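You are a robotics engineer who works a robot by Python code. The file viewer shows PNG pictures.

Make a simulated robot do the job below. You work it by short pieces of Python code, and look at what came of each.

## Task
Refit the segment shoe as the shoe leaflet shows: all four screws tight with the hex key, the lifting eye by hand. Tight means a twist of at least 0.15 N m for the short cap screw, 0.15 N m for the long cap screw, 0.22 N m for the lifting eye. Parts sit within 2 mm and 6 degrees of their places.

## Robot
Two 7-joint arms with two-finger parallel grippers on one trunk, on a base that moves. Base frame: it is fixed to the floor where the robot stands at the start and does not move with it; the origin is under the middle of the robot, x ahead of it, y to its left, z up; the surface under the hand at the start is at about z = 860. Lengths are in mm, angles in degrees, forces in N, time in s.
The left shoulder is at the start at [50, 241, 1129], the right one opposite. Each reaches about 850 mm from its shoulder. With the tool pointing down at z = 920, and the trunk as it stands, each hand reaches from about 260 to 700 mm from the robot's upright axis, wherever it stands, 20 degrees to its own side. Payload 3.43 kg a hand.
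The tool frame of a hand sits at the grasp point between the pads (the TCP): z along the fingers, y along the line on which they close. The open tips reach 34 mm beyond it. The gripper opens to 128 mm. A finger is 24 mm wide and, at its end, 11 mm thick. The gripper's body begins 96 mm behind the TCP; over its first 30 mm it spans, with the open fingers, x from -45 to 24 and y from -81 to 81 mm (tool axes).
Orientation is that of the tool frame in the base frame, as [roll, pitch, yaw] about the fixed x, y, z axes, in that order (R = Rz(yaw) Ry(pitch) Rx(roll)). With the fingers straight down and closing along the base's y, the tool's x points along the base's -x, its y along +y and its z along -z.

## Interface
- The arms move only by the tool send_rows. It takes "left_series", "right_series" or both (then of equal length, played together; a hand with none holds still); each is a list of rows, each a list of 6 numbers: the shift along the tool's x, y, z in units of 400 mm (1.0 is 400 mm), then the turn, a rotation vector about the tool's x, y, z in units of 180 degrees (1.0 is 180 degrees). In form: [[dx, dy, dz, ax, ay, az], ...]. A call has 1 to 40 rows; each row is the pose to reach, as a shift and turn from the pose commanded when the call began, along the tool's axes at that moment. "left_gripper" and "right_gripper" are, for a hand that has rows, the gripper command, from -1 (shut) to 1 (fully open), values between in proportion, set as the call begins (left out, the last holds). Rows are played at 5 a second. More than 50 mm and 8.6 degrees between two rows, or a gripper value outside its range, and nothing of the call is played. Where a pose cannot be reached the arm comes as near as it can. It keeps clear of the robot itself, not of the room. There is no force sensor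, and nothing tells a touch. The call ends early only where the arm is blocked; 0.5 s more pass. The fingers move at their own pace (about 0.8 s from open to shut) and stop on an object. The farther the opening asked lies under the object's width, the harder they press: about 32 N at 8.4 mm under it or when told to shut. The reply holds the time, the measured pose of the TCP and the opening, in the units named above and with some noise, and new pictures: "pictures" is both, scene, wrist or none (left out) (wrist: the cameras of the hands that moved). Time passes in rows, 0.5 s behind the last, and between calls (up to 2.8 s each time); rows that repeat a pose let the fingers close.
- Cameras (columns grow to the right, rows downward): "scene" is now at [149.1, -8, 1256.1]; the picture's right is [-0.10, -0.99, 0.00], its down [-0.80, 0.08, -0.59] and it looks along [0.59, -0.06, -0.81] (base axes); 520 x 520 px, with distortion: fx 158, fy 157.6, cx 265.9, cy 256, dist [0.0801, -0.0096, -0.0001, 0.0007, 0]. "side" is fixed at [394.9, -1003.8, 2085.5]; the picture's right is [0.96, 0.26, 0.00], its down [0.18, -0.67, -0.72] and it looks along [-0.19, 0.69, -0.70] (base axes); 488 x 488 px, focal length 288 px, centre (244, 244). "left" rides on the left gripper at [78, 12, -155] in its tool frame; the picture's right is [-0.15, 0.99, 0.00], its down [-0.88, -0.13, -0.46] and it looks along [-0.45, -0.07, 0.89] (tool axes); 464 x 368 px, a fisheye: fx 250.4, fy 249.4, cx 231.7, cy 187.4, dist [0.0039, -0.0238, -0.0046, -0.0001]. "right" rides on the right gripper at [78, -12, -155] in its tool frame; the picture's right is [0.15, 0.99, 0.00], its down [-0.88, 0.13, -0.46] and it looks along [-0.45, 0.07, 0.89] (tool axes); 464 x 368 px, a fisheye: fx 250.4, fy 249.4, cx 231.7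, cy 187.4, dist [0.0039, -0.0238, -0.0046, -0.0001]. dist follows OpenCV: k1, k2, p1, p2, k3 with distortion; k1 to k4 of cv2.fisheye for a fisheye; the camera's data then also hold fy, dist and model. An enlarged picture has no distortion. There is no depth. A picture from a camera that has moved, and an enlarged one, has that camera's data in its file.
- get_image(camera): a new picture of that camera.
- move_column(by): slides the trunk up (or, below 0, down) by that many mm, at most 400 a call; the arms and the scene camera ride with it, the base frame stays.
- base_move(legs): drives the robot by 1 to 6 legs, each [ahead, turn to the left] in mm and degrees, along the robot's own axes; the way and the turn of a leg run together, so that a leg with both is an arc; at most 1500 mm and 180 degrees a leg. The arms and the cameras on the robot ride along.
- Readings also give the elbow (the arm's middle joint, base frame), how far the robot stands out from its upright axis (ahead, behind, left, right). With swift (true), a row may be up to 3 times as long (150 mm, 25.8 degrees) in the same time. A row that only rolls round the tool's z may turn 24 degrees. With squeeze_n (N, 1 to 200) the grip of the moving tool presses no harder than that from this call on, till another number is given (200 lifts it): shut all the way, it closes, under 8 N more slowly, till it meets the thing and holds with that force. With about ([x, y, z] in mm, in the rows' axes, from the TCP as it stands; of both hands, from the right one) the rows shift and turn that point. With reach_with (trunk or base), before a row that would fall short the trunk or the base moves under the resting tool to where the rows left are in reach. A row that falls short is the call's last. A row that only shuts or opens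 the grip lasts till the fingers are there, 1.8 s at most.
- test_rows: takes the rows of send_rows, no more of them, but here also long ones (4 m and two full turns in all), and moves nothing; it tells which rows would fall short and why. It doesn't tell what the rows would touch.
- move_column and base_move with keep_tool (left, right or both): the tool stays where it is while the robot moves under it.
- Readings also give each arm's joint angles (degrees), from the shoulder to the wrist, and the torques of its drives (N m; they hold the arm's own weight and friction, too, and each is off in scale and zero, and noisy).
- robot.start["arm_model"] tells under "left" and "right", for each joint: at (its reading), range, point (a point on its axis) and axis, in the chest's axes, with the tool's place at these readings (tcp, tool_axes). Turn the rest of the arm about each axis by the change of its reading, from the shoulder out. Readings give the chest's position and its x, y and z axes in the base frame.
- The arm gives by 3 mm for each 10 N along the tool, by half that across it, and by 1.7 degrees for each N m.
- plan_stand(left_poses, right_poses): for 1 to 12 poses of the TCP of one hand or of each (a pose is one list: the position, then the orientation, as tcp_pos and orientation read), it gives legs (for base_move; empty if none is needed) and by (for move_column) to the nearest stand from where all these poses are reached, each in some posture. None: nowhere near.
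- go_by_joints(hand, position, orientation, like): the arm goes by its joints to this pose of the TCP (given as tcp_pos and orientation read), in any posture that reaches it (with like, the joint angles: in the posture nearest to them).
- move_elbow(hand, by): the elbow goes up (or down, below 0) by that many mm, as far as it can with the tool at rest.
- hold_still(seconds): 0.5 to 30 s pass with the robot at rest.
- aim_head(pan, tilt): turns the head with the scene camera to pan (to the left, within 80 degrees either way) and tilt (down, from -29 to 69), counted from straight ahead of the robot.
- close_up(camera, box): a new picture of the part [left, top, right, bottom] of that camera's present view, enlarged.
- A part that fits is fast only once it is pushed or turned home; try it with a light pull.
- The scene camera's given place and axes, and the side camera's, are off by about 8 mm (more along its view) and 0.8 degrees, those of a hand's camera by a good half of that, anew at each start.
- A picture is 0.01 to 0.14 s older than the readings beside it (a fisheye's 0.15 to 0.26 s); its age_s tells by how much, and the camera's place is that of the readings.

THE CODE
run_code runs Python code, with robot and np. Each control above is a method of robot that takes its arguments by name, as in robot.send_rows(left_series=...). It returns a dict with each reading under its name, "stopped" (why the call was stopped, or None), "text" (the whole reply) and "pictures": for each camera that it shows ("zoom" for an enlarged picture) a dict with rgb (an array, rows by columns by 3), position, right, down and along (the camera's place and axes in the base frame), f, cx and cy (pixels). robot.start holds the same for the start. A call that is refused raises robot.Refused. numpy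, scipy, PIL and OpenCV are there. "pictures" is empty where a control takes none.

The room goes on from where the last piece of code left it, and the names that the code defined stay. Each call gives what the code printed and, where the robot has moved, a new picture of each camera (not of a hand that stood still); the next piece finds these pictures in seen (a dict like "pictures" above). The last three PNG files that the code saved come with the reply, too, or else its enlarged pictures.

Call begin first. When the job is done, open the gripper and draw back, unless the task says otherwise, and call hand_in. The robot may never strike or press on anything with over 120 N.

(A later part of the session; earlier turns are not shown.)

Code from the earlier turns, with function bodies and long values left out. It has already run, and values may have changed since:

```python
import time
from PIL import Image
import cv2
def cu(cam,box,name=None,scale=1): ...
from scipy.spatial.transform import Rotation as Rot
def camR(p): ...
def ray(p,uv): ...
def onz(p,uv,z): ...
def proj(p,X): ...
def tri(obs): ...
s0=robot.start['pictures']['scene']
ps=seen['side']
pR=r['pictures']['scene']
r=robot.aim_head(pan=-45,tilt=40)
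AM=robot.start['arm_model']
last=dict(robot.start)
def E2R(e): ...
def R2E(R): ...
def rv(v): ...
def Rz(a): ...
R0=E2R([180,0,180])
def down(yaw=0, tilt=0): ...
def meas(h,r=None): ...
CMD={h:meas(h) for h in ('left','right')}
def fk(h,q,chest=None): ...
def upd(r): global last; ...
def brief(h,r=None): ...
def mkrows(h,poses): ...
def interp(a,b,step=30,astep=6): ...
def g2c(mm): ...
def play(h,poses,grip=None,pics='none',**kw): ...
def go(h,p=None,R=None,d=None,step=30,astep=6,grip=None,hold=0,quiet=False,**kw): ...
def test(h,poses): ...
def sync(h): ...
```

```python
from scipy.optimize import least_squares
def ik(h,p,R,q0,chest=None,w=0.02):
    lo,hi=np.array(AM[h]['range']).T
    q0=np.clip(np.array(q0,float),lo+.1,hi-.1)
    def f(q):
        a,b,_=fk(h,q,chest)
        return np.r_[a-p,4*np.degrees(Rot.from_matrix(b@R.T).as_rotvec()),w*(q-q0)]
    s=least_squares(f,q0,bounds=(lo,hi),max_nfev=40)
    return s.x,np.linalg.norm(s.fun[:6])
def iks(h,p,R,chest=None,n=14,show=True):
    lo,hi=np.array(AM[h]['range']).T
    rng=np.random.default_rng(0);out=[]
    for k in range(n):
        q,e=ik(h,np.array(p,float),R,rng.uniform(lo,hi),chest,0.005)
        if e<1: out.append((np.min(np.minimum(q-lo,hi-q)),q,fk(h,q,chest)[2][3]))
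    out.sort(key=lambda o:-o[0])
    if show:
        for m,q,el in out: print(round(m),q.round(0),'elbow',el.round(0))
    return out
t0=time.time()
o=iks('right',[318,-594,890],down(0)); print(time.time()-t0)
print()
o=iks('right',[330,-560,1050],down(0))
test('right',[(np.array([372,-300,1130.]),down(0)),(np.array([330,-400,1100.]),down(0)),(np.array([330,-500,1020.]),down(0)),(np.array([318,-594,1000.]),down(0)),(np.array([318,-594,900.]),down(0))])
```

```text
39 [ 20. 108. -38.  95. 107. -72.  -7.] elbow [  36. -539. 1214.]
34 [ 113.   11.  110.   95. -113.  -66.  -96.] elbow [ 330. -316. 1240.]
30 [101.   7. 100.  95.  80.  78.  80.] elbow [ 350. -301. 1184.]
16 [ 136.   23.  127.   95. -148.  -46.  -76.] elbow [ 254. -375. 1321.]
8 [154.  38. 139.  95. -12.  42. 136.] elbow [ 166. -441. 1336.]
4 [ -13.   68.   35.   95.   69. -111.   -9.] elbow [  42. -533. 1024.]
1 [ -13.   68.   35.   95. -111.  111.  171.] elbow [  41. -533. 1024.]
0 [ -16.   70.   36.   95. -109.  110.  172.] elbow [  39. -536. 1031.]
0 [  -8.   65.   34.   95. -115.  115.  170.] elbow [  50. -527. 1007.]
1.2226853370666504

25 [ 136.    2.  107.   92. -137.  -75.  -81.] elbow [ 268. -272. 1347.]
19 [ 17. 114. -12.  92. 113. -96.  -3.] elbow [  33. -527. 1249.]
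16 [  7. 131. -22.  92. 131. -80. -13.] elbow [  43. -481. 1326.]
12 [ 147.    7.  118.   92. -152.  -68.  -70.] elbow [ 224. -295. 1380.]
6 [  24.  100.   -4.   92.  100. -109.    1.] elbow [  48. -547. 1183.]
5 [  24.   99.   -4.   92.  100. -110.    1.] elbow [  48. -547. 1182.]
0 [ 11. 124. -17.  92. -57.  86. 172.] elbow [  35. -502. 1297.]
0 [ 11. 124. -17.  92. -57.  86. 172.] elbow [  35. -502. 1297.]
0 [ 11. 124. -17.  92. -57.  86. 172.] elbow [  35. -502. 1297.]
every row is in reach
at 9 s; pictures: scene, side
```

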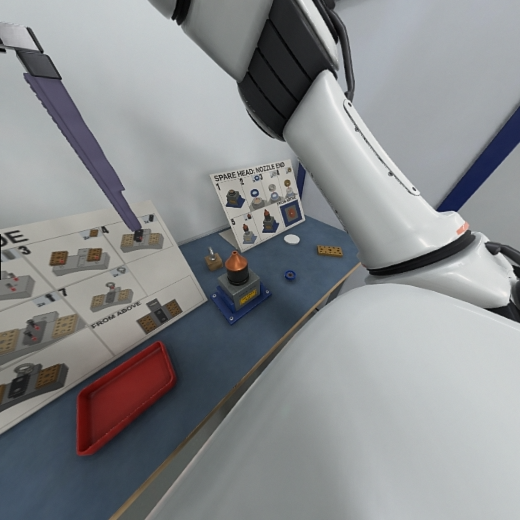

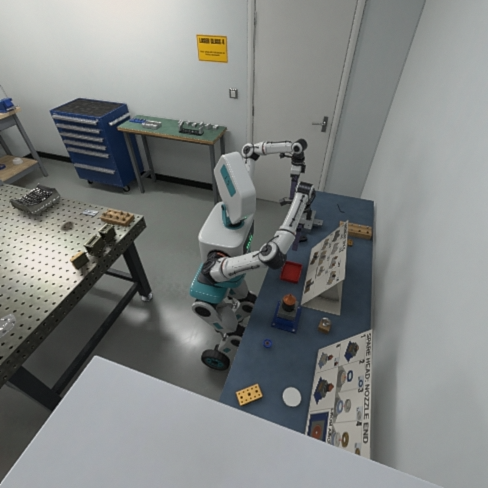

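```python
go('right',[372,-300,1140],down(0))
go('right',[330,-400,1100])
go('right',[330,-500,1020])
go('right',[318,-594,1000],hold=2)
```

```text
right t 11.9 pos [ 372.  -299.5 1141. ] ori [ 179.9    0.  -180. ] open 127.8 | meas-cmd [0.  0.5 1. ] [0.1 0.  0. ] 
   q [ 135.9   58.4 -100.7  103.1  120.8 -111.9   48.5] tq [ 8.47 -5.84  5.18 -2.52 -0.01 -0.13  0.05] stopped None
right t 13.2 pos [ 331.7 -400.2 1099.3] ori [179.8   0.  180. ] open 127.8 | meas-cmd [ 1.7 -0.2 -0.7] [ 0.2 -0.   0. ] 
   q [ 150.4   77.  -117.2  109.6  113.8 -115.4   34.9] tq [ 5.12 -9.43  5.58 -2.09 -0.03 -0.11  0.07] stopped None
right t 14.6 pos [ 331.4 -500.  1019.8] ori [179.9  -0.1 180. ] open 127.8 | meas-cmd [ 1.4  0.  -0.2] [ 0.1  0.1 -0. ] 
   q [ 148.3   91.8 -123.1  105.2   95.6 -114.6   15.2] tq [  4.98 -11.2    6.18  -0.35  -0.11  -0.11   0.05] stopped None
right t 15.9 pos [ 317.7 -594.8  999.8] ori [179.9  -0.1 180. ] open 127.8 | meas-cmd [-0.3 -0.8 -0.2] [ 0.1  0.1 -0. ] 
   q [ 141.3   96.6 -116.9   91.4   85.1 -114.2   -4.8] tq [  4.1  -11.78   5.74   0.65  -0.11   0.01   0.05] stopped None
at 16 s; pictures: scene, right, side
```

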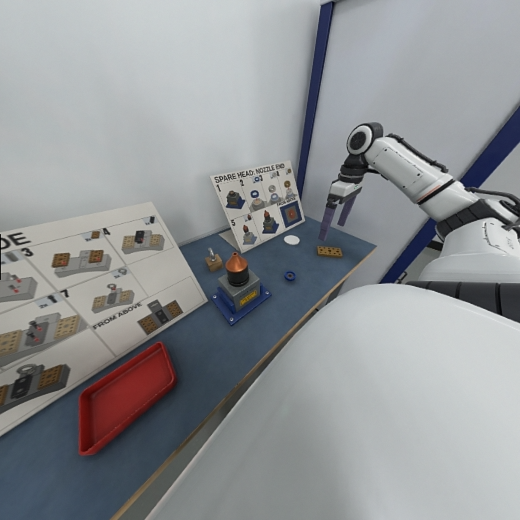

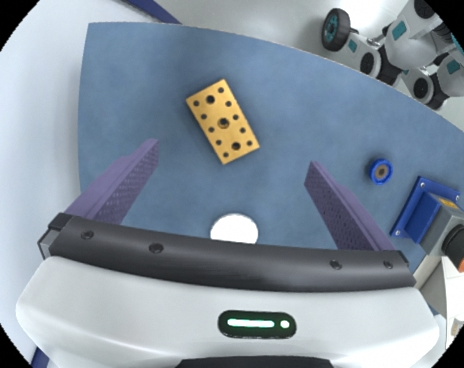

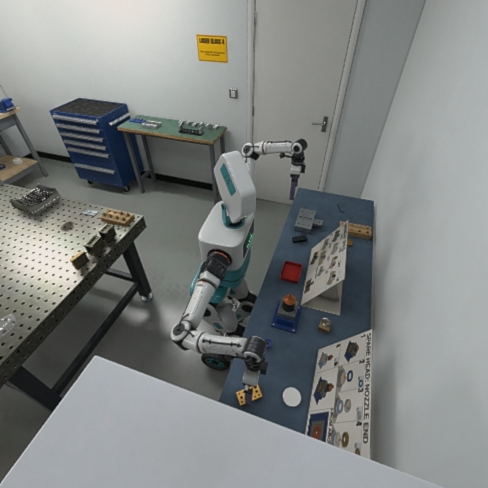

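```python
r=upd(robot.move_elbow(hand='right',by=100)); brief('right'); print(last['right_elbow'])
def look(cam,X,half=40,name=None,scale=2):
    # zoomed picture about base point X
    r=robot.get_image(camera=cam); f=r['pictures'][cam]
    u=proj(f,np.array(X,float))
    H,W=f['rgb'].shape[:2]
    cx=float(np.clip(u[0],half,W-half));cy=float(np.clip(u[1],half,H-half))
    p=cu(cam,[int(round(cx-half)),int(round(cy-half)),int(round(cx+half)),int(round(cy+half))],name,scale)
    return p
p=look('right',[318,-594,872],55,'a.png')
print({k:(list(v) if k!='rgb' and np.ndim(v) else v) for k,v in p.items() if k!='rgb'},p['rgb'].shape)
print(robot.get_image(camera='right').keys())
```

```text
right t 19.1 pos [ 319.  -593.4 1000.2] ori [-180.     0.  -179.9] open 127.8 | meas-cmd [1.  0.6 0.2] [-0.  -0.   0.1] 
   q [ 30.8 107.1 -28.3  91.6 104.7 -93.2  -6.5] tq [ 4.07 11.09  6.17 -1.52  0.07  0.06 -0.05] stopped None
[23.9, -539.7, 1215.6]
{'position': [np.float64(239.5), np.float64(-605.0), np.float64(1154.1)], 'right': [np.float64(-0.1462), np.float64(0.9893), np.float64(-0.002)], 'down': [np.float64(0.8803), np.float64(0.131), np.float64(0.4559)], 'along': [np.float64(0.4512), np.float64(0.0649), np.float64(-0.89)], 'f': 974.5, 'cx': 230.5, 'cy': 441.6, 'age_s': 0.204} (464, 464, 3)
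dict_keys(['stopped', 'text', 'taken', 'pictures'])
at 19 s; pictures: scene, side, a.png
```

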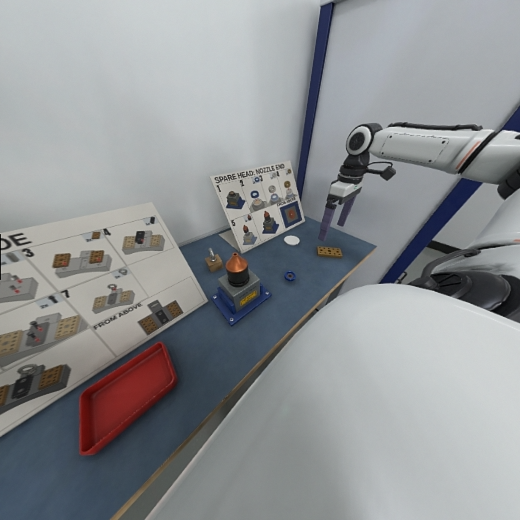

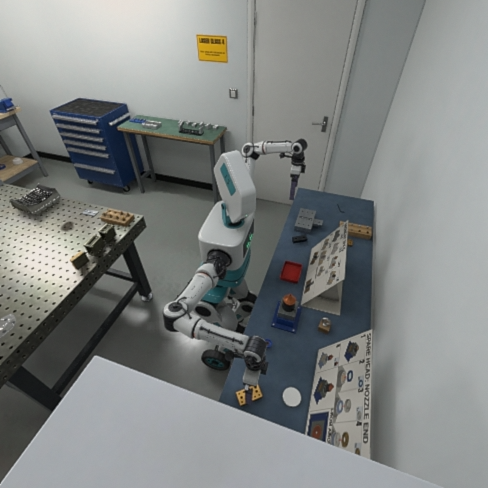

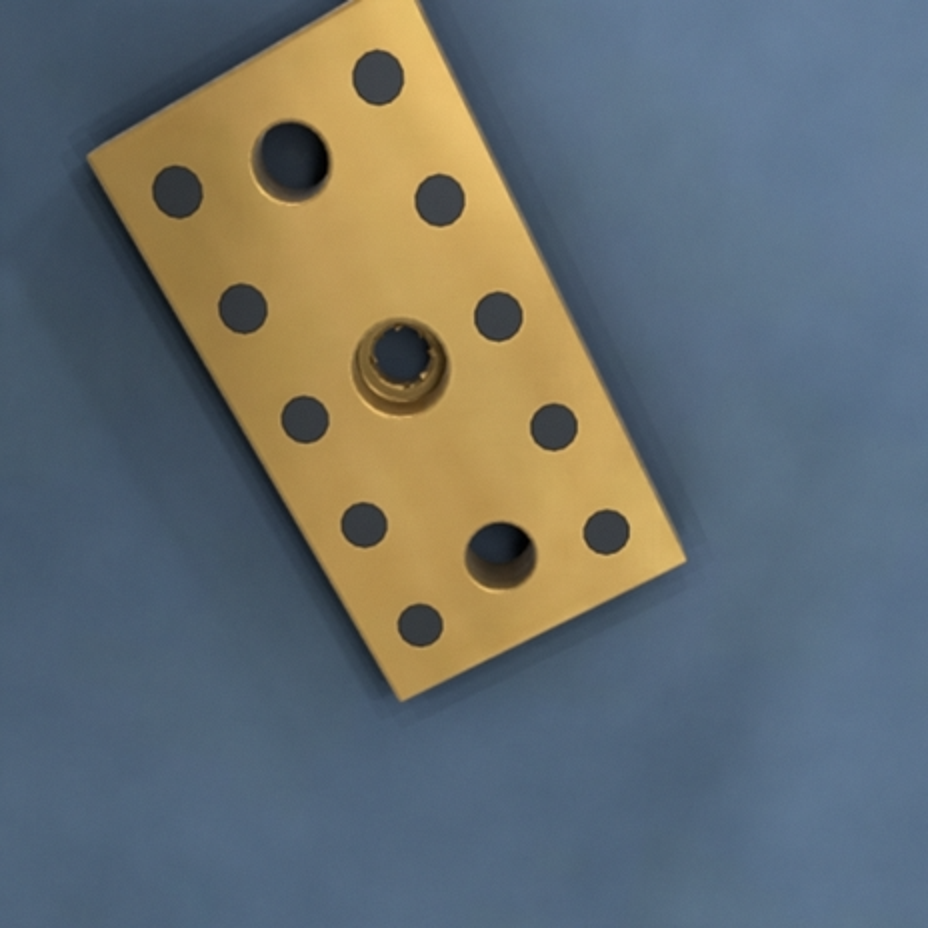

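```python
Pc=onz(p,(401/2,367/2),872); print(Pc)
pa,pb=onz(p,(291/2,162/2),872),onz(p,(501/2,556/2),872)
print(pa,pb,np.linalg.norm(pa-pb),np.degrees(np.arctan2(*(pb-pa)[1::-1])))
def rel(h,p):
    tp,tR=meas(h); return tR.T@(p['position']-tp), np.degrees(Rot.from_matrix(tR.T@camR(p)).as_rotvec())
print(rel('right',p))
calR=[]
def shot(h,X,half):
    p=look(h,X,half); p['tcp']=meas(h); p['cmd']=CMD[h]; p['q']=np.array(last[h+'_joint angles']); return p
views=[((0,0,128),0,0,0),((0,0,80),35,0,0),((-20,10,70),70,0,0),((0,0,70),0,0,0),((10,0,70),-50,0,0),((0,-10,70),-90,0,0),((0,0,70),0,-20,0),((-10,0,70),20,20,0),((0,0,80),20,0,20),((0,0,80),20,0,-20),((0,0,70),35,0,0)]
poses=[(Pc+np.array(d),down(y,t)@rv([rx,0,0])) for d,y,t,rx in views]
test('right',poses)
```

```text
[ 301.62 -605.07  872.  ]
[ 276.33 -623.62  872.  ] [ 327.18 -586.55  872.  ] 62.92158390195461 36.094061932634716
(array([  79.52,  -11.46, -153.9 ]), array([-22.25, -19.4 ,  80.03]))
every row is in reach
at 19 s; pictures: scene, side
```

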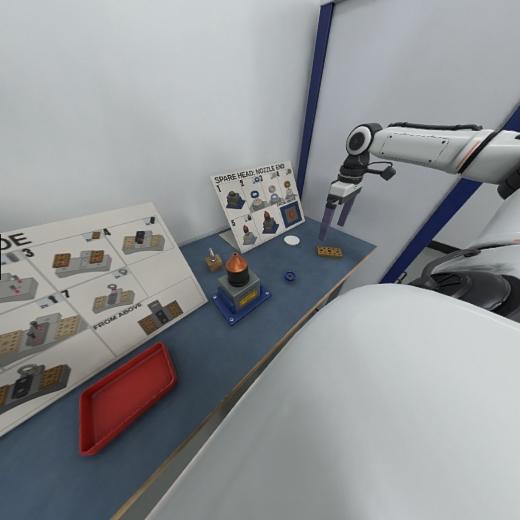

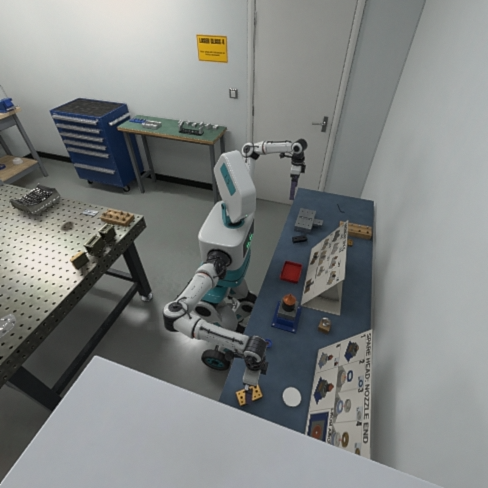

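```python
for P,R in poses:
    r=go('right',P,R,hold=3,quiet=True)
    if r['stopped']: break
    s=shot('right',Pc,62); calR.append(s)
    print(s['tcp'][0]-s['cmd'][0],*rel('right',s),s['q'])
def mosaic(ims,cols,name,size=None):
    ims=[i if isinstance(i,np.ndarray) else i['rgb'] for i in ims]
    if size: ims=[cv2.resize(i,(size,size),interpolation=cv2.INTER_CUBIC if size>i.shape[0] else cv2.INTER_AREA) for i in ims]
    while len(ims)%cols: ims.append(np.zeros_like(ims[0]))
    Image.fromarray(np.vstack([np.hstack(ims[i:i+cols]) for i in range(0,len(ims),cols)])).save(name)
mosaic(calR,4,'a.png',300)
```

```text
[-1.32  0.77 -0.1 ] [  75.95  -12.07 -154.53] [-22.34 -19.27  80.04] [ 34.3 110.5 -34.4  91.8 106.9 -90.9  -9.7]
[1.18 0.57 1.3 ] [  77.77  -12.16 -153.71] [-22.32 -19.19  79.89] [ 37.4 108.6 -43.5  93.8 104.4 -84.6 -44. ]
[-0.12 -1.03  1.2 ] [  76.97  -11.35 -153.86] [-22.33 -19.27  79.89] [ 41.8 112.5 -50.9  99.4 105.4 -80.8 -78.2]
[-0.12 -0.33  0.8 ] [  78.43  -11.87 -155.16] [-22.2  -19.23  79.91] [ 34.7 109.2 -43.5  94.1 105.2 -82.   -9. ]
[-0.72  0.17 -0.3 ] [  76.1   -12.04 -156.41] [-22.25 -19.2   79.73] [ 27.6 109.4 -37.8  92.2 107.2 -81.   40.2]
[ 0.68  0.77 -0.3 ] [  75.82  -11.99 -155.41] [-22.24 -19.37  79.96] [ 25.7 112.4 -39.6  91.7 110.3 -77.9  77. ]
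[-0.22 -1.63  1.  ] [  76.64  -11.82 -155.4 ] [-22.4  -19.14  79.96] [ 52.5 121.  -65.6 104.7 111.6 -57.7 -16.2]
[-0.52 -0.23  1.  ] [  76.91  -12.06 -155.36] [-22.28 -19.48  80.01] [  33.3   89.9  -27.3   88.4   82.  -114.7  -23.4]
[-0.12  0.77  1.2 ] [  78.03  -11.66 -154.45] [-22.21 -19.3   80.08] [ 40.5 116.6 -49.2 113.7  86.4 -72.1 -12. ]
[ 0.48  0.47 -0.3 ] [  78.33  -12.25 -155.56] [-22.41 -19.27  79.95] [  38.3   93.2  -33.9   69.9  106.5 -108.   -39. ]
[-1.52  0.67 -0.8 ] [  76.9   -11.57 -156.17] [-22.31 -19.16  80.02] [ 39.2 108.2 -45.8  94.3 103.8 -83.9 -43.9]
at 43 s; pictures: scene, right, side, a.png
```

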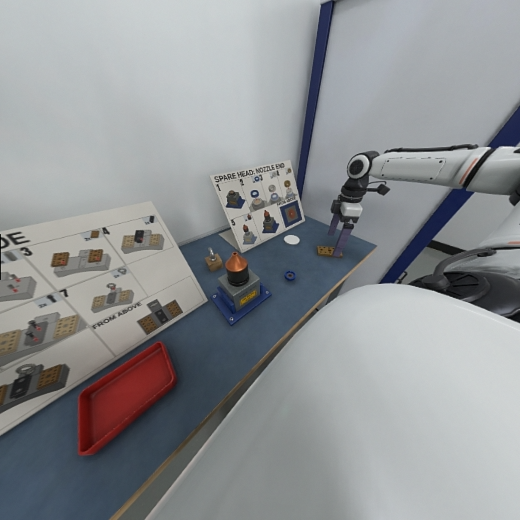

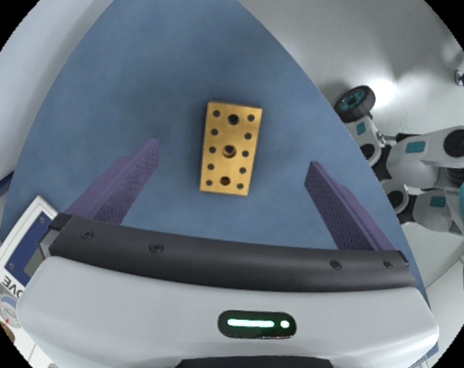

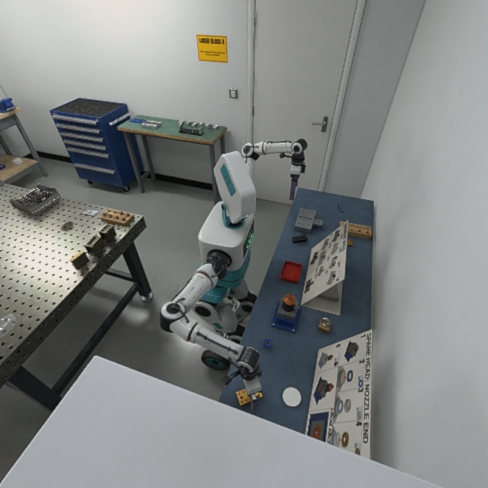

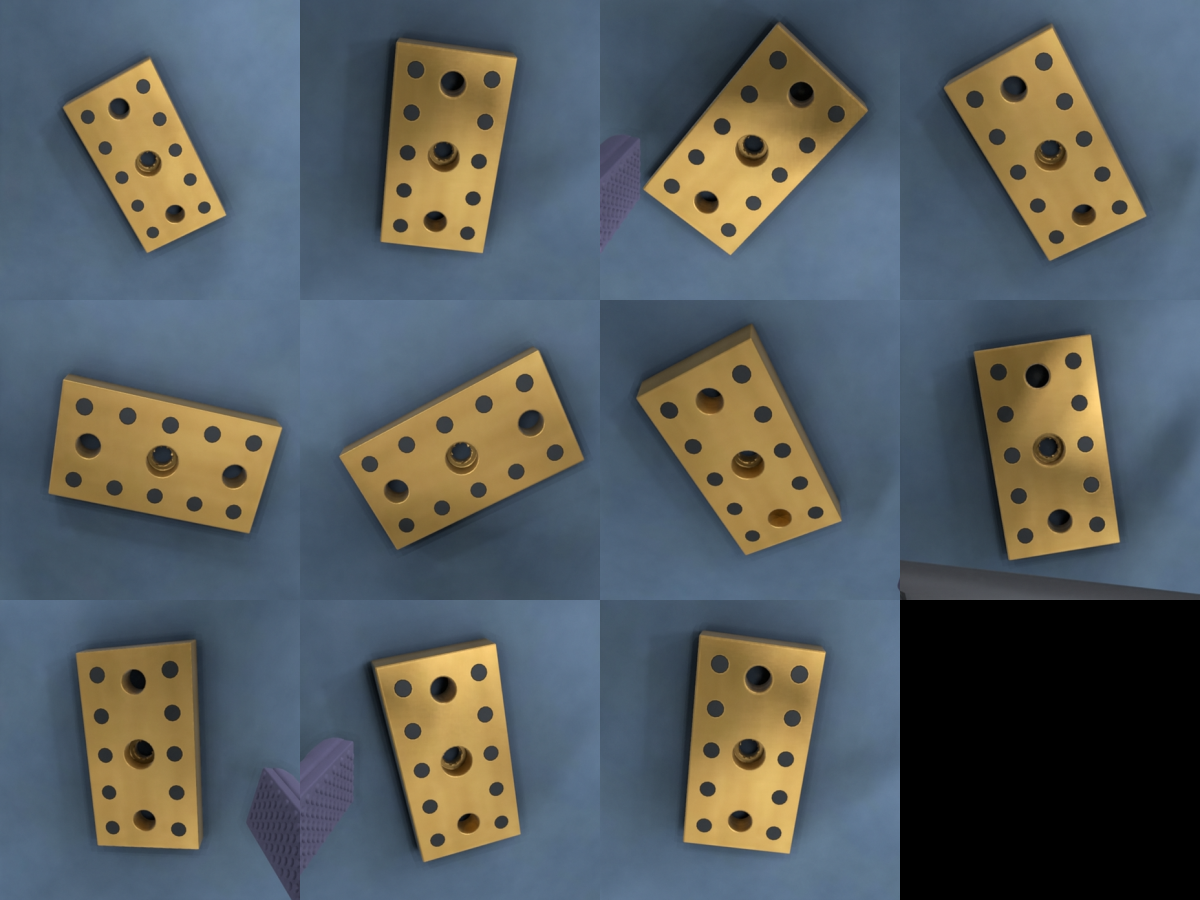

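```python
from scipy import ndimage as ndi
def plugs(p,Pc,ang,z):
    im=p['rgb'].astype(float); g=im[...,0]-im[...,2]
    Rm=Rz(ang); out=[];obj=[]
    m=g>25; filled=ndi.binary_fill_holes(m); holes=filled&~m
    lab,n=ndi.label(holes)
    cs=[]
    for i in range(1,n+1):
        a=lab==i
        if a.sum()<60: continue
        d=ndi.binary_dilation(a,iterations=3); ring=ndi.binary_dilation(a,iterations=5)&~d
        w=np.clip((np.median(g[ring])-g)/(np.median(g[ring])-np.median(g[a])),0,1)*d
        w[w<0.15]=0
        c=ndi.center_of_mass(w); cs.append((c[1],c[0]))
    cs=np.array(cs); X=onz(p,cs,z); L=(X-Pc)@Rm
    res={}
    for c,l in zip(cs,L):
        if abs(l[1])>9:
            res[(int(round(l[0]/17.5)),int(np.sign(l[1])))]=(c,l)
    return res
D=[plugs(s,Pc,36,872) for s in calR]
print([len(d) for d in D]); print({k:v[1][:2] for k,v in D[1].items()})
keys=sorted(D[1].keys())
def pnp(p,obj,uv):
    K=np.array([[p['f'],0,p['cx']],[0,p['f'],p['cy']],[0,0,1.]])
    ok,r,t=cv2.solvePnP(np.array(obj,float),np.array(uv,float),K,None,flags=cv2.SOLVEPNP_IPPE)
    r,t=cv2.solvePnPRefineLM(np.array(obj,float),np.array(uv,float),K,None,r,t)
    e=cv2.projectPoints(np.array(obj,float),r,t,K,None)[0][:,0]-uv
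    return Rot.from_rotvec(r.ravel()).as_matrix(),t.ravel(),e.std()
def pin(p,C,Rc,X):
    c=(X-C)@Rc; return c[:,:2]/c[:,2:]*p['f']+[p['cx'],p['cy']]
NOMR=np.array([[0.15,0.99,0],[-0.88,0.13,-0.46],[-0.45,0.07,0.89]]).T
def ba(src):
    def base(s):
        if src=='pic': return np.array(s['position']),Rot.from_matrix(camR(s)).as_matrix()
        tp,tR=s[src]; return tp+tR@[77.3,-11.9,-155],tR@rv([-22.3,-19.27,79.96])
    def f(x):
        dt,dR=x[:3],rv(x[3:6]); P=x[6:9];Rm=Rz(x[9]); out=[]
        for s,d in zip(calR,D):
            C,Rc=base(s); C=C+Rc@dt; Rc=Rc@dR
            ks=list(d); X=np.array([[k[0]*x[10],k[1]*x[11],0] for k in ks])@Rm.T+P
            out.append((pin(s,C,Rc,X)-np.array([d[k][0] for k in ks])).ravel())
        return np.concatenate(out)
    s=least_squares(f,np.r_[np.zeros(6),Pc,36,17.5,16]); print(src,s.x,'rms px',s.fun.std()); 
    print(s.fun.reshape(len(calR),-1,2).mean(1).ravel())
    return s.x
for src in ('pic','cmd','tcp'): ba(src)
```

```text
[10, 10, 10, 10, 10, 10, 10, 10, 10, 10, 10]
{(-2, -1): array([-35.35, -18.32]), (-2, 1): array([-35.42,  13.04]), (-1, -1): array([-17.71, -18.27]), (-1, 1): array([-17.86,  13.1 ]), (0, -1): array([ -0.09, -18.21]), (0, 1): array([-0.2 , 13.17]), (1, -1): array([ 17.56, -18.15]), (1, 1): array([17.45, 13.21]), (2, -1): array([ 35.21, -18.11]), (2, 1): array([35.08, 13.26])}
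pic [  -3.43    4.4    -4.51    0.1     0.36    0.1   305.71 -606.5   872.61   36.14   18.05   16.05] rms px 1.6993913625751413
[-0.1  -0.    1.54 -2.35  0.48  0.13  0.29  5.02 -1.   -0.26 -0.39 -0.39  1.26 -1.36  2.11 -1.73 -0.13  1.37 -0.21 -0.17 -3.85 -0.2 ]
cmd [  -6.09    2.34   -8.38   -0.45    1.08    0.12  306.2  -605.85  870.17   36.37   18.48   16.41] rms px 0.9743696220615486
[ 0.12  0.09 -1.41  0.58  0.48 -0.74 -0.31 -0.5  -0.49 -0.46  0.55 -0.73 -1.63  1.06 -0.36 -0.75  1.2   0.92 -0.75  0.65  2.54 -0.08]
tcp [  -1.02    2.06   -8.69   -0.7    -0.13    0.41  306.64 -605.64  871.17   35.65   18.49   16.41] rms px 1.9768580082810296
[ 0.63  2.08  0.49 -5.46  0.43  1.77  1.34 -0.45  1.08  1.55 -1.87 -0.17  3.25  0.83 -0.46  1.08 -0.98 -2.43 -0.53 -1.09 -3.32  2.24]
at 43 s; pictures: none, as the robot has not moved
```

```python
Pc=np.array([305.7,-606.3,872.])
views=[((60,30,70),35,0,0),((60,60,70),35,0,0),((-40,60,70),35,0,0),((-30,-20,70),35,0,0),((50,-30,70),0,0,0),((40,0,190),0,0,0),((30,0,150),-80,0,0),((0,20,150),80,0,0),((0,0,55),110,0,0),((0,0,55),35,0,0)]
poses=[(Pc+np.array(d),down(y,t)@rv([rx,0,0])) for d,y,t,rx in views]
rr=robot.test_rows(right_series=mkrows('right',poses)); print(rr['text'])
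if 'every row' in rr['text']:
  for P,R in poses:
    r=go('right',P,R,hold=3,quiet=True)
    if r['stopped']: break
    s=shot('right',Pc,70); calR.append(s)
    print(s['tcp'][0]-s['cmd'][0],s['q'])
  mosaic(calR[11:],4,'a.png',250)
```

```text
every row is in reach
[-1.  -0.4  0.9] [ 37.7  90.8 -30.1  89.5  90.7 -97.5 -35.9]
[-1.6 -0.1  0.1] [ 37.6  91.2 -30.1  95.2  91.7 -97.3 -30.2]
[-0.5 -0.7  0.3] [ 41.4 118.2 -51.3 111.4 107.6 -76.8 -36.3]
[-0.8  0.3 -0.6] [ 39.9 112.8 -51.   93.1 107.2 -80.6 -49.7]
[-0.5 -0.8 -0.4] [ 34.9  89.7 -25.9  77.3  87.6 -98.8 -12.7]
[-1.   0.1 -0.8] [ 153.9   84.6 -128.6   78.7   89.7 -115.8   -8. ]
[-0.7  1.9  0.7] [ 146.1   90.7 -121.9   84.3   86.4 -114.    72.7]
[-0.6 -0.7 -1.1] [ 117.    96.8  -91.7   94.    88.4 -115.2  -83.1]
[0.2 0.2 0.6] [ 107.9  100.7  -99.9   93.2   87.4  -97.8 -117.6]
[0.5 0.5 0.9] [103.5 100.8 -95.6  93.6  87.9 -97.8 -42.3]
at 69 s; pictures: scene, right, side, a.png
```

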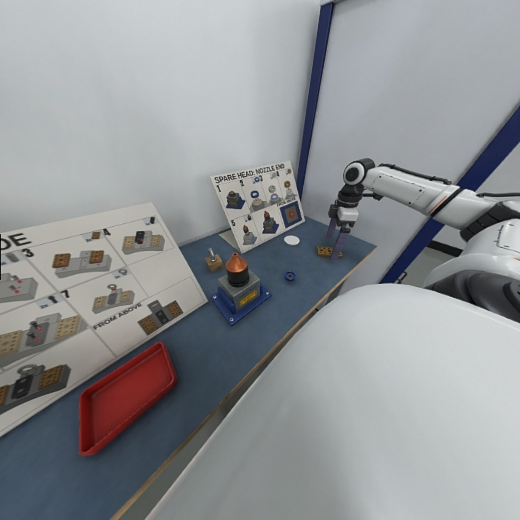

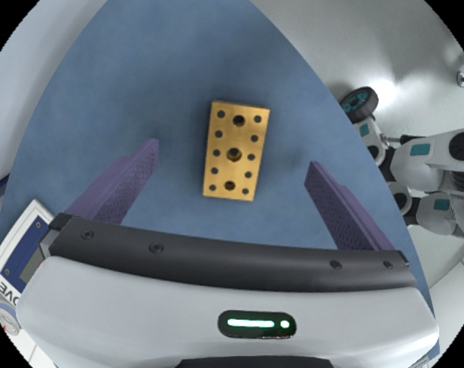

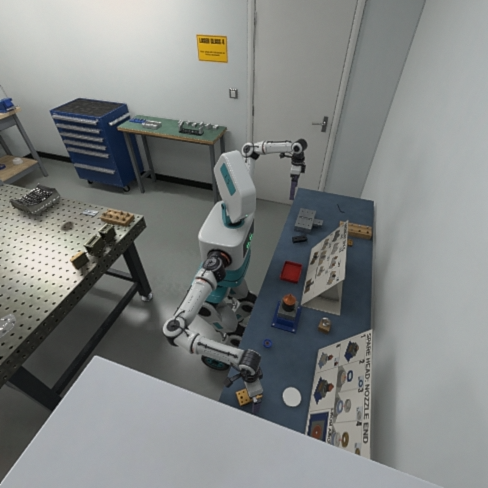

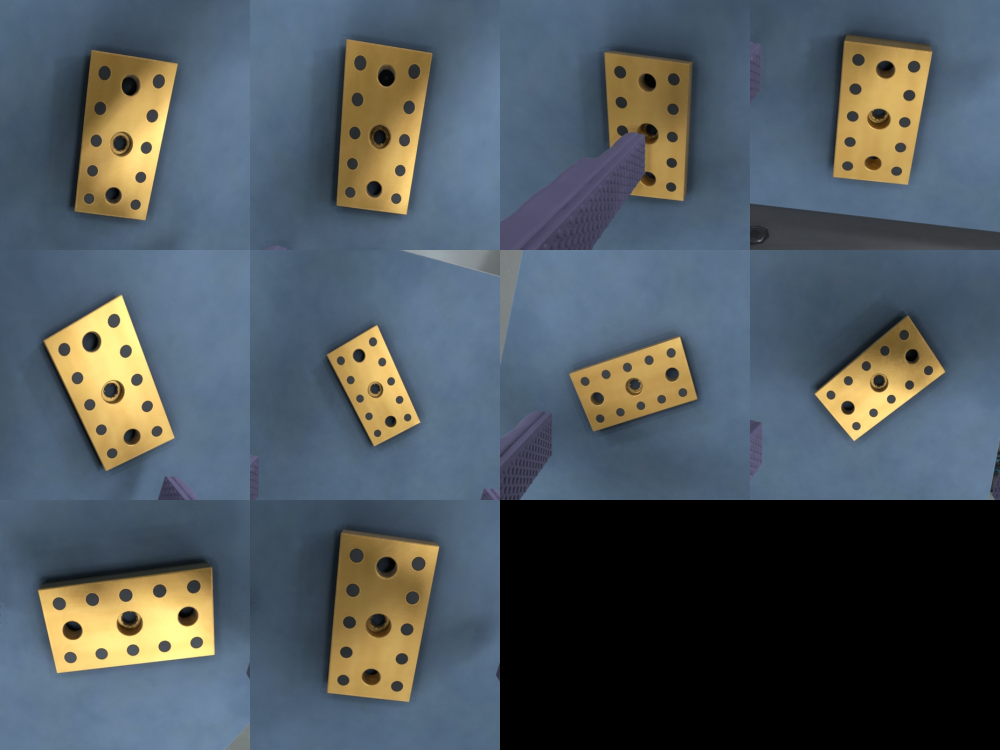

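```python
D=[plugs(s,Pc,36,872) for s in calR]
print([len(d) for d in D])
for s in calR:
    a,b,_=fk('right',s['q']); s['fk']=(a,b)
good=[i for i,d in enumerate(D) if len(d)==10]
calR_all=calR; D_all=D
calR=[calR_all[i] for i in good]; D=[D_all[i] for i in good]
xs={src:ba(src) for src in ('pic','cmd','tcp','fk')}
print(np.array([np.r_[s['fk'][0]-s['cmd'][0],np.degrees(Rot.from_matrix(s['fk'][1]@s['cmd'][1].T).as_rotvec())] for s in calR]))
```

```text
[10, 10, 10, 10, 10, 10, 10, 10, 10, 10, 10, 10, 10, 7, 10, 10, 10, 10, 10, 10, 10]
pic [  -3.15    2.47   -4.34   -0.35    0.28   -0.09  305.8  -606.69  872.6    36.27   18.03   16.03] rms px 1.7332722455448348
[ 0.22 -1.38  1.52 -3.07  0.53 -0.89  0.12  5.   -0.68  0.2   0.58  0.24  1.33 -1.26  1.57 -2.08 -0.07  1.12 -0.48 -0.74 -3.99 -0.69 -1.36  2.29
 -0.87 -3.31  1.45 -0.41  0.51  1.09 -1.04  0.68  1.56 -1.35 -1.26  3.52  0.12  2.32 -0.12 -0.61]
cmd [  -3.13    2.59   -5.11   -0.38    0.32    0.44  306.12 -606.17  871.69   35.8    18.12   16.11] rms px 1.4973504235296717
[ 1.31 -0.39 -1.25  0.06 -0.79 -1.24 -0.69 -0.3  -1.29  0.24  0.81 -0.14 -3.14  1.3   0.04 -0.31  1.4  -0.21 -0.88  1.18  2.39 -0.45  4.09  1.08
  1.07 -0.57  4.28 -0.11 -1.04  0.26 -1.5  -0.41  0.45  1.44 -0.43  0.07 -3.47 -0.83 -0.56 -0.36]
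tcp [  -2.19    1.21   -4.45   -0.81    0.09    0.52  306.19 -605.94  873.05   35.63   18.02   16.  ] rms px 1.9820379004025768
[-0.33  0.74  1.04 -6.11  0.07  1.55  1.13 -0.36 -0.38  2.28 -2.4   1.38  3.2   1.28 -0.45  1.53 -0.76 -3.11 -0.42 -1.36 -2.72  2.16  2.58  1.42
 -2.    0.85  2.56  1.54  2.94  0.31  0.31 -0.92  0.77  1.24 -1.19  1.09 -2.84 -2.12 -0.43 -3.02]
fk [  -3.6     3.71   -5.56   -0.37    0.4     0.09  306.12 -606.84  877.25   36.16   17.98   16.  ] rms px 1.815864460139712
[ 0.1   0.22 -1.04  1.6  -3.19 -0.3  -0.16  1.38  1.93 -0.12  1.1  -1.84 -1.48 -2.93  0.37 -0.48 -1.07 -2.74  0.7  -1.47 -2.02 -3.1   0.88 -1.11
 -0.45  0.8   0.84 -0.37 -0.02  1.75 -0.51  1.62  1.36  0.08  0.54  0.71  3.44  5.78 -0.6   1.94]
[[-0.44  0.16  1.14  0.   -0.17  0.01]
 [-0.2  -0.48  1.14 -0.01  0.02 -0.03]
 [-0.74 -0.53  1.15 -0.05 -0.03 -0.07]
 [-0.16 -0.41  1.94 -0.07  0.1  -0.19]
 [-0.72 -0.95  4.35  0.21  0.03  0.02]
 [ 0.12 -0.55  4.65  0.08 -0.17  0.26]
 [ 0.52 -0.72  4.88  0.12 -0.16 -0.05]
 [-0.66 -1.13  4.78  0.1   0.18 -0.27]
 [-0.58 -0.04  5.04  0.06 -0.08  0.23]
 [-0.16 -0.31  3.57  0.13 -0.17  0.18]
 [-0.98  0.47  3.96  0.13 -0.08  0.09]
 [-1.39  0.74  3.46  0.12 -0.1   0.01]
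 [-1.72 -0.7   4.37  0.06 -0.07 -0.15]
 [-1.3  -0.17  3.97  0.14 -0.12 -0.05]
 [-0.79 -0.3   4.01 -0.15  0.12 -0.04]
 [-0.67  0.25  2.04 -0.23  0.21  0.04]
 [ 0.13  0.54  3.68 -0.38  0.05  0.24]
 [-0.38 -0.05 -3.04 -0.08 -0.06 -0.02]
 [ 1.41 -0.33 -2.39  0.25 -0.09  0.23]
 [-0.53 -0.6   1.69 -0.06  0.01  0.08]]
at 69 s; pictures: none, as the robot has not moved
```

```python
def ba2(cal,D,nom_t,nom_R,P0,a0):
    def f(x):
        t=x[:3];Rr=nom_R@rv(x[3:6]);P=x[6:9];Rm=rv([x[10],x[11],0])@Rz(x[9]);out=[]
        for s,d in zip(cal,D):
            tp,tR=s['cmd'];ks=list(d); X=np.array([[k[0]*18,k[1]*16,0] for k in ks])@Rm.T+P
            out.append((pin(s,tp+tR@t,tR@Rr,X)-np.array([d[k][0] for k in ks])).ravel())
        return np.r_[np.concatenate(out),x[10:12]*10]
    s=least_squares(f,np.r_[nom_t,0,0,0,P0,a0,0,0],loss='soft_l1');print(s.x,s.fun.std())
    return s.x[:3],nom_R@rv(s.x[3:6]),s.x[6:]
HE={}
t,Rr,x=ba2(calR,D,[77.3,-11.9,-155],rv([-22.3,-19.27,79.96]),Pc,36); HE['right']=(t,Rr)
def fix(h,s,pose=None):
    tp,tR=pose or s['cmd']; t,Rr=HE[h]; o=dict(s); Rc=tR@Rr
    o['position']=tp+tR@t; o['right'],o['down'],o['along']=Rc.T; return o
def draw(p,pts=(),lines=(),name='a.png',scale=2,circles=()):
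    im=cv2.resize(p['rgb'],None,fx=scale,fy=scale,interpolation=cv2.INTER_CUBIC).copy()
    T=lambda X: np.round(((proj(p,np.array(X,float))+0.5)*scale-0.5)*16).astype(int)
    for X in pts: u=T(X); cv2.circle(im,tuple(map(int,u)),2*16,(255,0,0),-1,cv2.LINE_AA,4)
    for L in lines: cv2.polylines(im,[T(np.array(L)).astype(np.int32)],False,(0,255,0),1,cv2.LINE_AA,4)
    if name: Image.fromarray(im).save(name)
    return im
def circ(c,r,R=np.eye(3),n=48):
    a=np.linspace(0,2*np.pi,n+1); return np.array(c)+np.c_[r*np.cos(a),r*np.sin(a),0*a]@R.T
def rect(c,a,b,R=np.eye(3)): return np.array(c)+np.array([[-a,-b,0],[a,-b,0],[a,b,0],[-a,b,0],[-a,-b,0]])@R.T
Pc=x[:3];Pa=x[3];Rm=Rz(Pa)
s=fix('right',calR[6])
L=[rect(Pc,45,24,Rm),rect(Pc-[0,0,12],45,24,Rm),circ(Pc,7.25),circ(Pc+Rm@[32,0,0],5.5),circ(Pc-Rm@[32,0,0],5.5)]
draw(s,lines=L); s=fix('right',calR[-1]); _=draw(s,lines=L,name='b.png')
```

```text
[  76.36  -14.79 -160.32   -0.3     0.3     0.39  306.03 -606.1   872.02   35.84    0.05   -0.07] 1.5352327627160671
at 69 s; pictures: a.png, b.png
```

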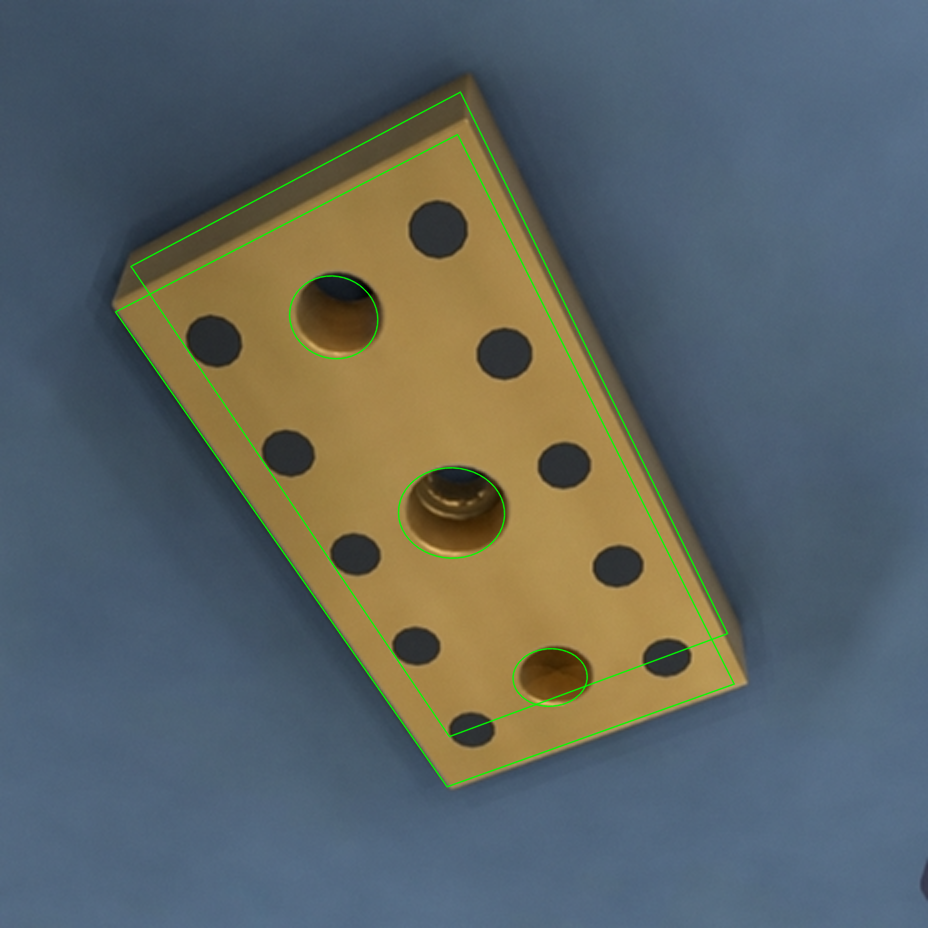

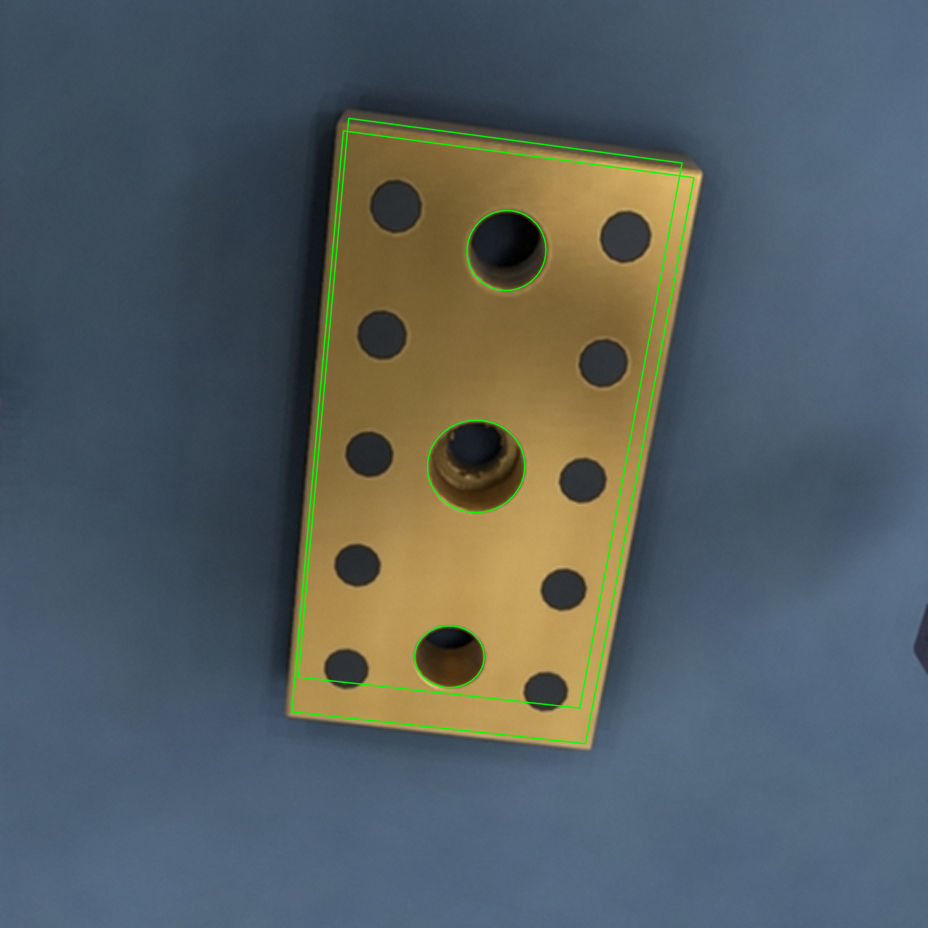

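```python
go('right',[Pc[0],Pc[1],915],down(Pa),grip=70,hold=4)
def tool2b(h,X,pose=None):
    tp,tR=pose or CMD[h]; return np.array(X,float)@tR.T+tp
s=fix('right',shot('right',tool2b('right',[0,0,34]),65))
w=last['right_opening']/2
L=[tool2b('right',[[12,sg*w,0],[12,sg*w,34],[-12,sg*w,34],[-12,sg*w,0]]) for sg in (1,-1)]+[rect(Pc,46,25,Rm)]
_=draw(s,lines=L)
```

```text
right t 70.5 pos [ 306.7 -606.9  915.7] ori [ 179.9   -0.1 -144.2] open 70.1 | meas-cmd [ 0.67 -0.8   0.7 ] [ 0.02  0.14 -0.04] 
   q [102.4 100.7 -96.9  93.5  88.  -95.5 -43. ] tq [ 3.52 -3.07  6.54 -0.01 -0.03 -0.06  0.  ] stopped None
at 71 s; pictures: scene, right, side, a.png
```

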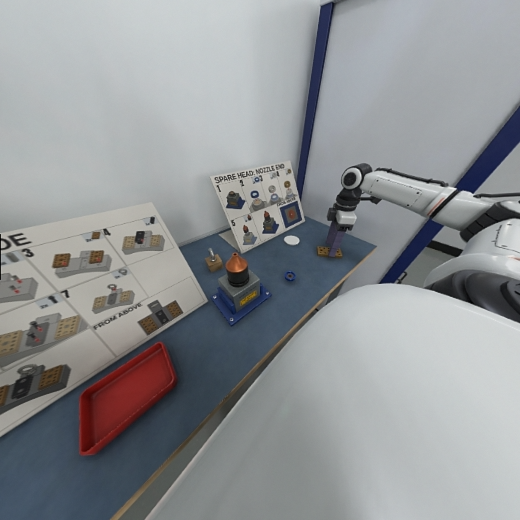

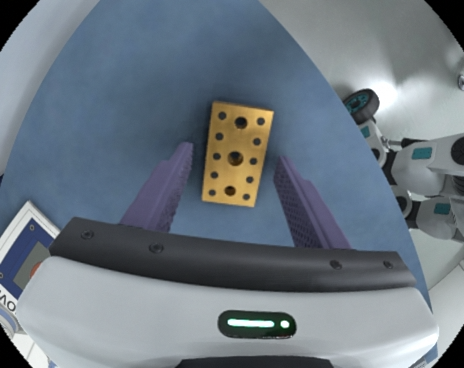

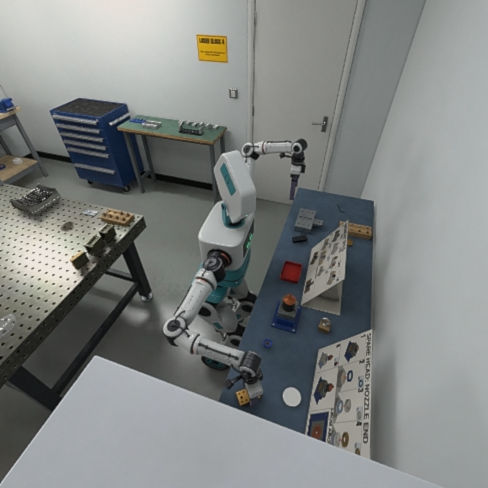

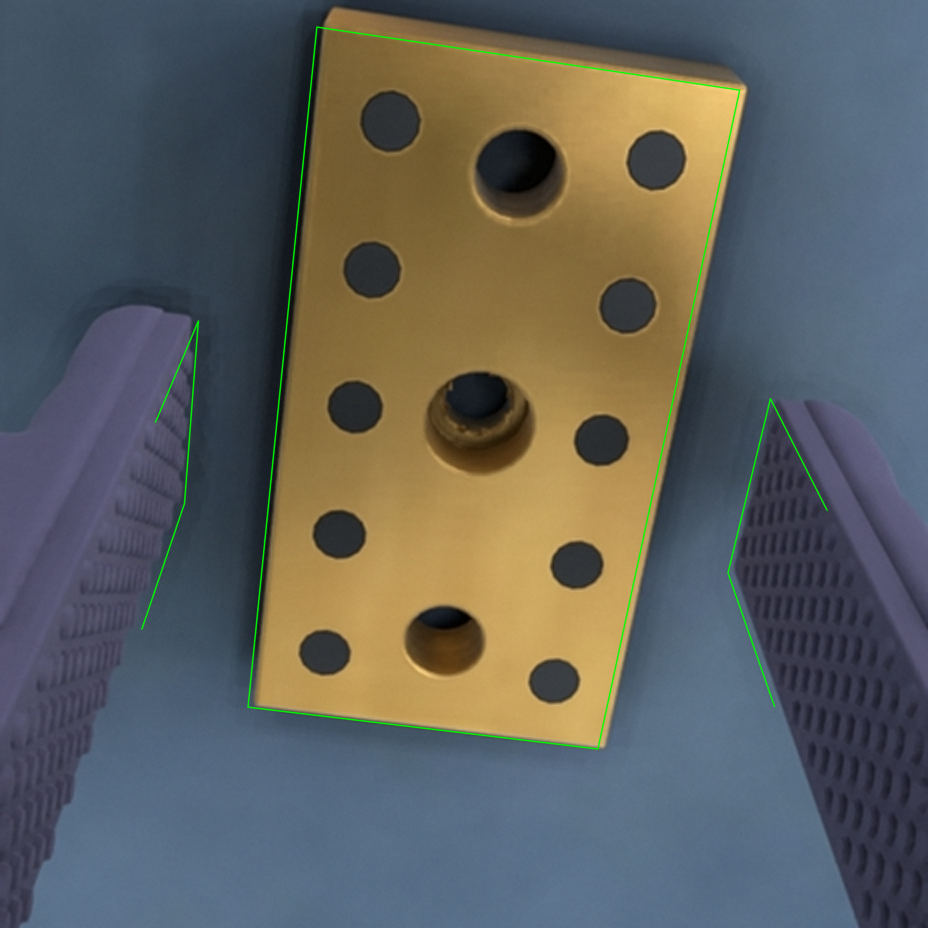

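```python
def plate_pose(s,Pc,ang):
    d=plugs(s,Pc,ang,Pc[2]); ks=list(d)
    def f(x):
        X=np.array([[k[0]*18,k[1]*16,0] for k in ks])@(rv([x[4],x[5],0])@Rz(x[3])).T+x[:3]
        return (proj(s,X)-np.array([d[k][0] for k in ks])).ravel()
    o=least_squares(f,np.r_[Pc,ang,0,0]); print(len(ks),'plate',o.x,'rms',o.fun.std()); return o.x
x=plate_pose(s,Pc,Pa)
go('right',[x[0],x[1],895.5],down(x[3]),step=6,hold=2)
go('right',grip=0,hold=5)
go('right',d=[0,0,30],step=8,hold=3)
s=fix('right',shot('right',tool2b('right',[0,0,24]),65))
x=plate_pose(s,tool2b('right',[0,0,23.5]),Pa); _=draw(s)
```

```text
10 plate [ 304.96 -605.94  873.01   35.86    0.41    0.01] rms 0.05073413300176357
right t 71.8 pos [ 305.9 -606.   895. ] ori [ 179.9   -0.1 -144.2] open 70.1 | meas-cmd [ 0.94 -0.06 -0.5 ] [ 0.02  0.14 -0.06] 
   q [100.6 101.  -98.9  93.8  88.  -91.7 -42.9] tq [ 3.66 -2.7   6.73  0.1  -0.03 -0.05 -0.02] stopped None
right t 73.8 pos [ 305.9 -606.   895.2] ori [ 179.8   -0.1 -144.2] open 49.8 | meas-cmd [ 0.94 -0.06 -0.3 ] [ 0.1   0.2  -0.06] 
   q [100.6 101.  -98.9  93.8  88.1 -91.7 -42.9] tq [ 3.42 -2.83  6.6   0.14 -0.1   0.09  0.06] stopped None
right t 75.3 pos [ 305.3 -607.8  924.3] ori [ 179.8   -0.1 -144.2] open 49.8 | meas-cmd [ 0.34 -1.86 -1.2 ] [ 0.1   0.2  -0.06] 
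   q [101.6 100.7 -94.4  93.4  88.3 -97.3 -43.1] tq [ 4.6  -4.17  8.02 -0.03 -0.01  0.04  0.02] stopped None
10 plate [ 304.75 -606.44  902.89   35.85    0.3     0.07] rms 0.08771932042884925
at 75 s; pictures: scene, right, side, a.png
```

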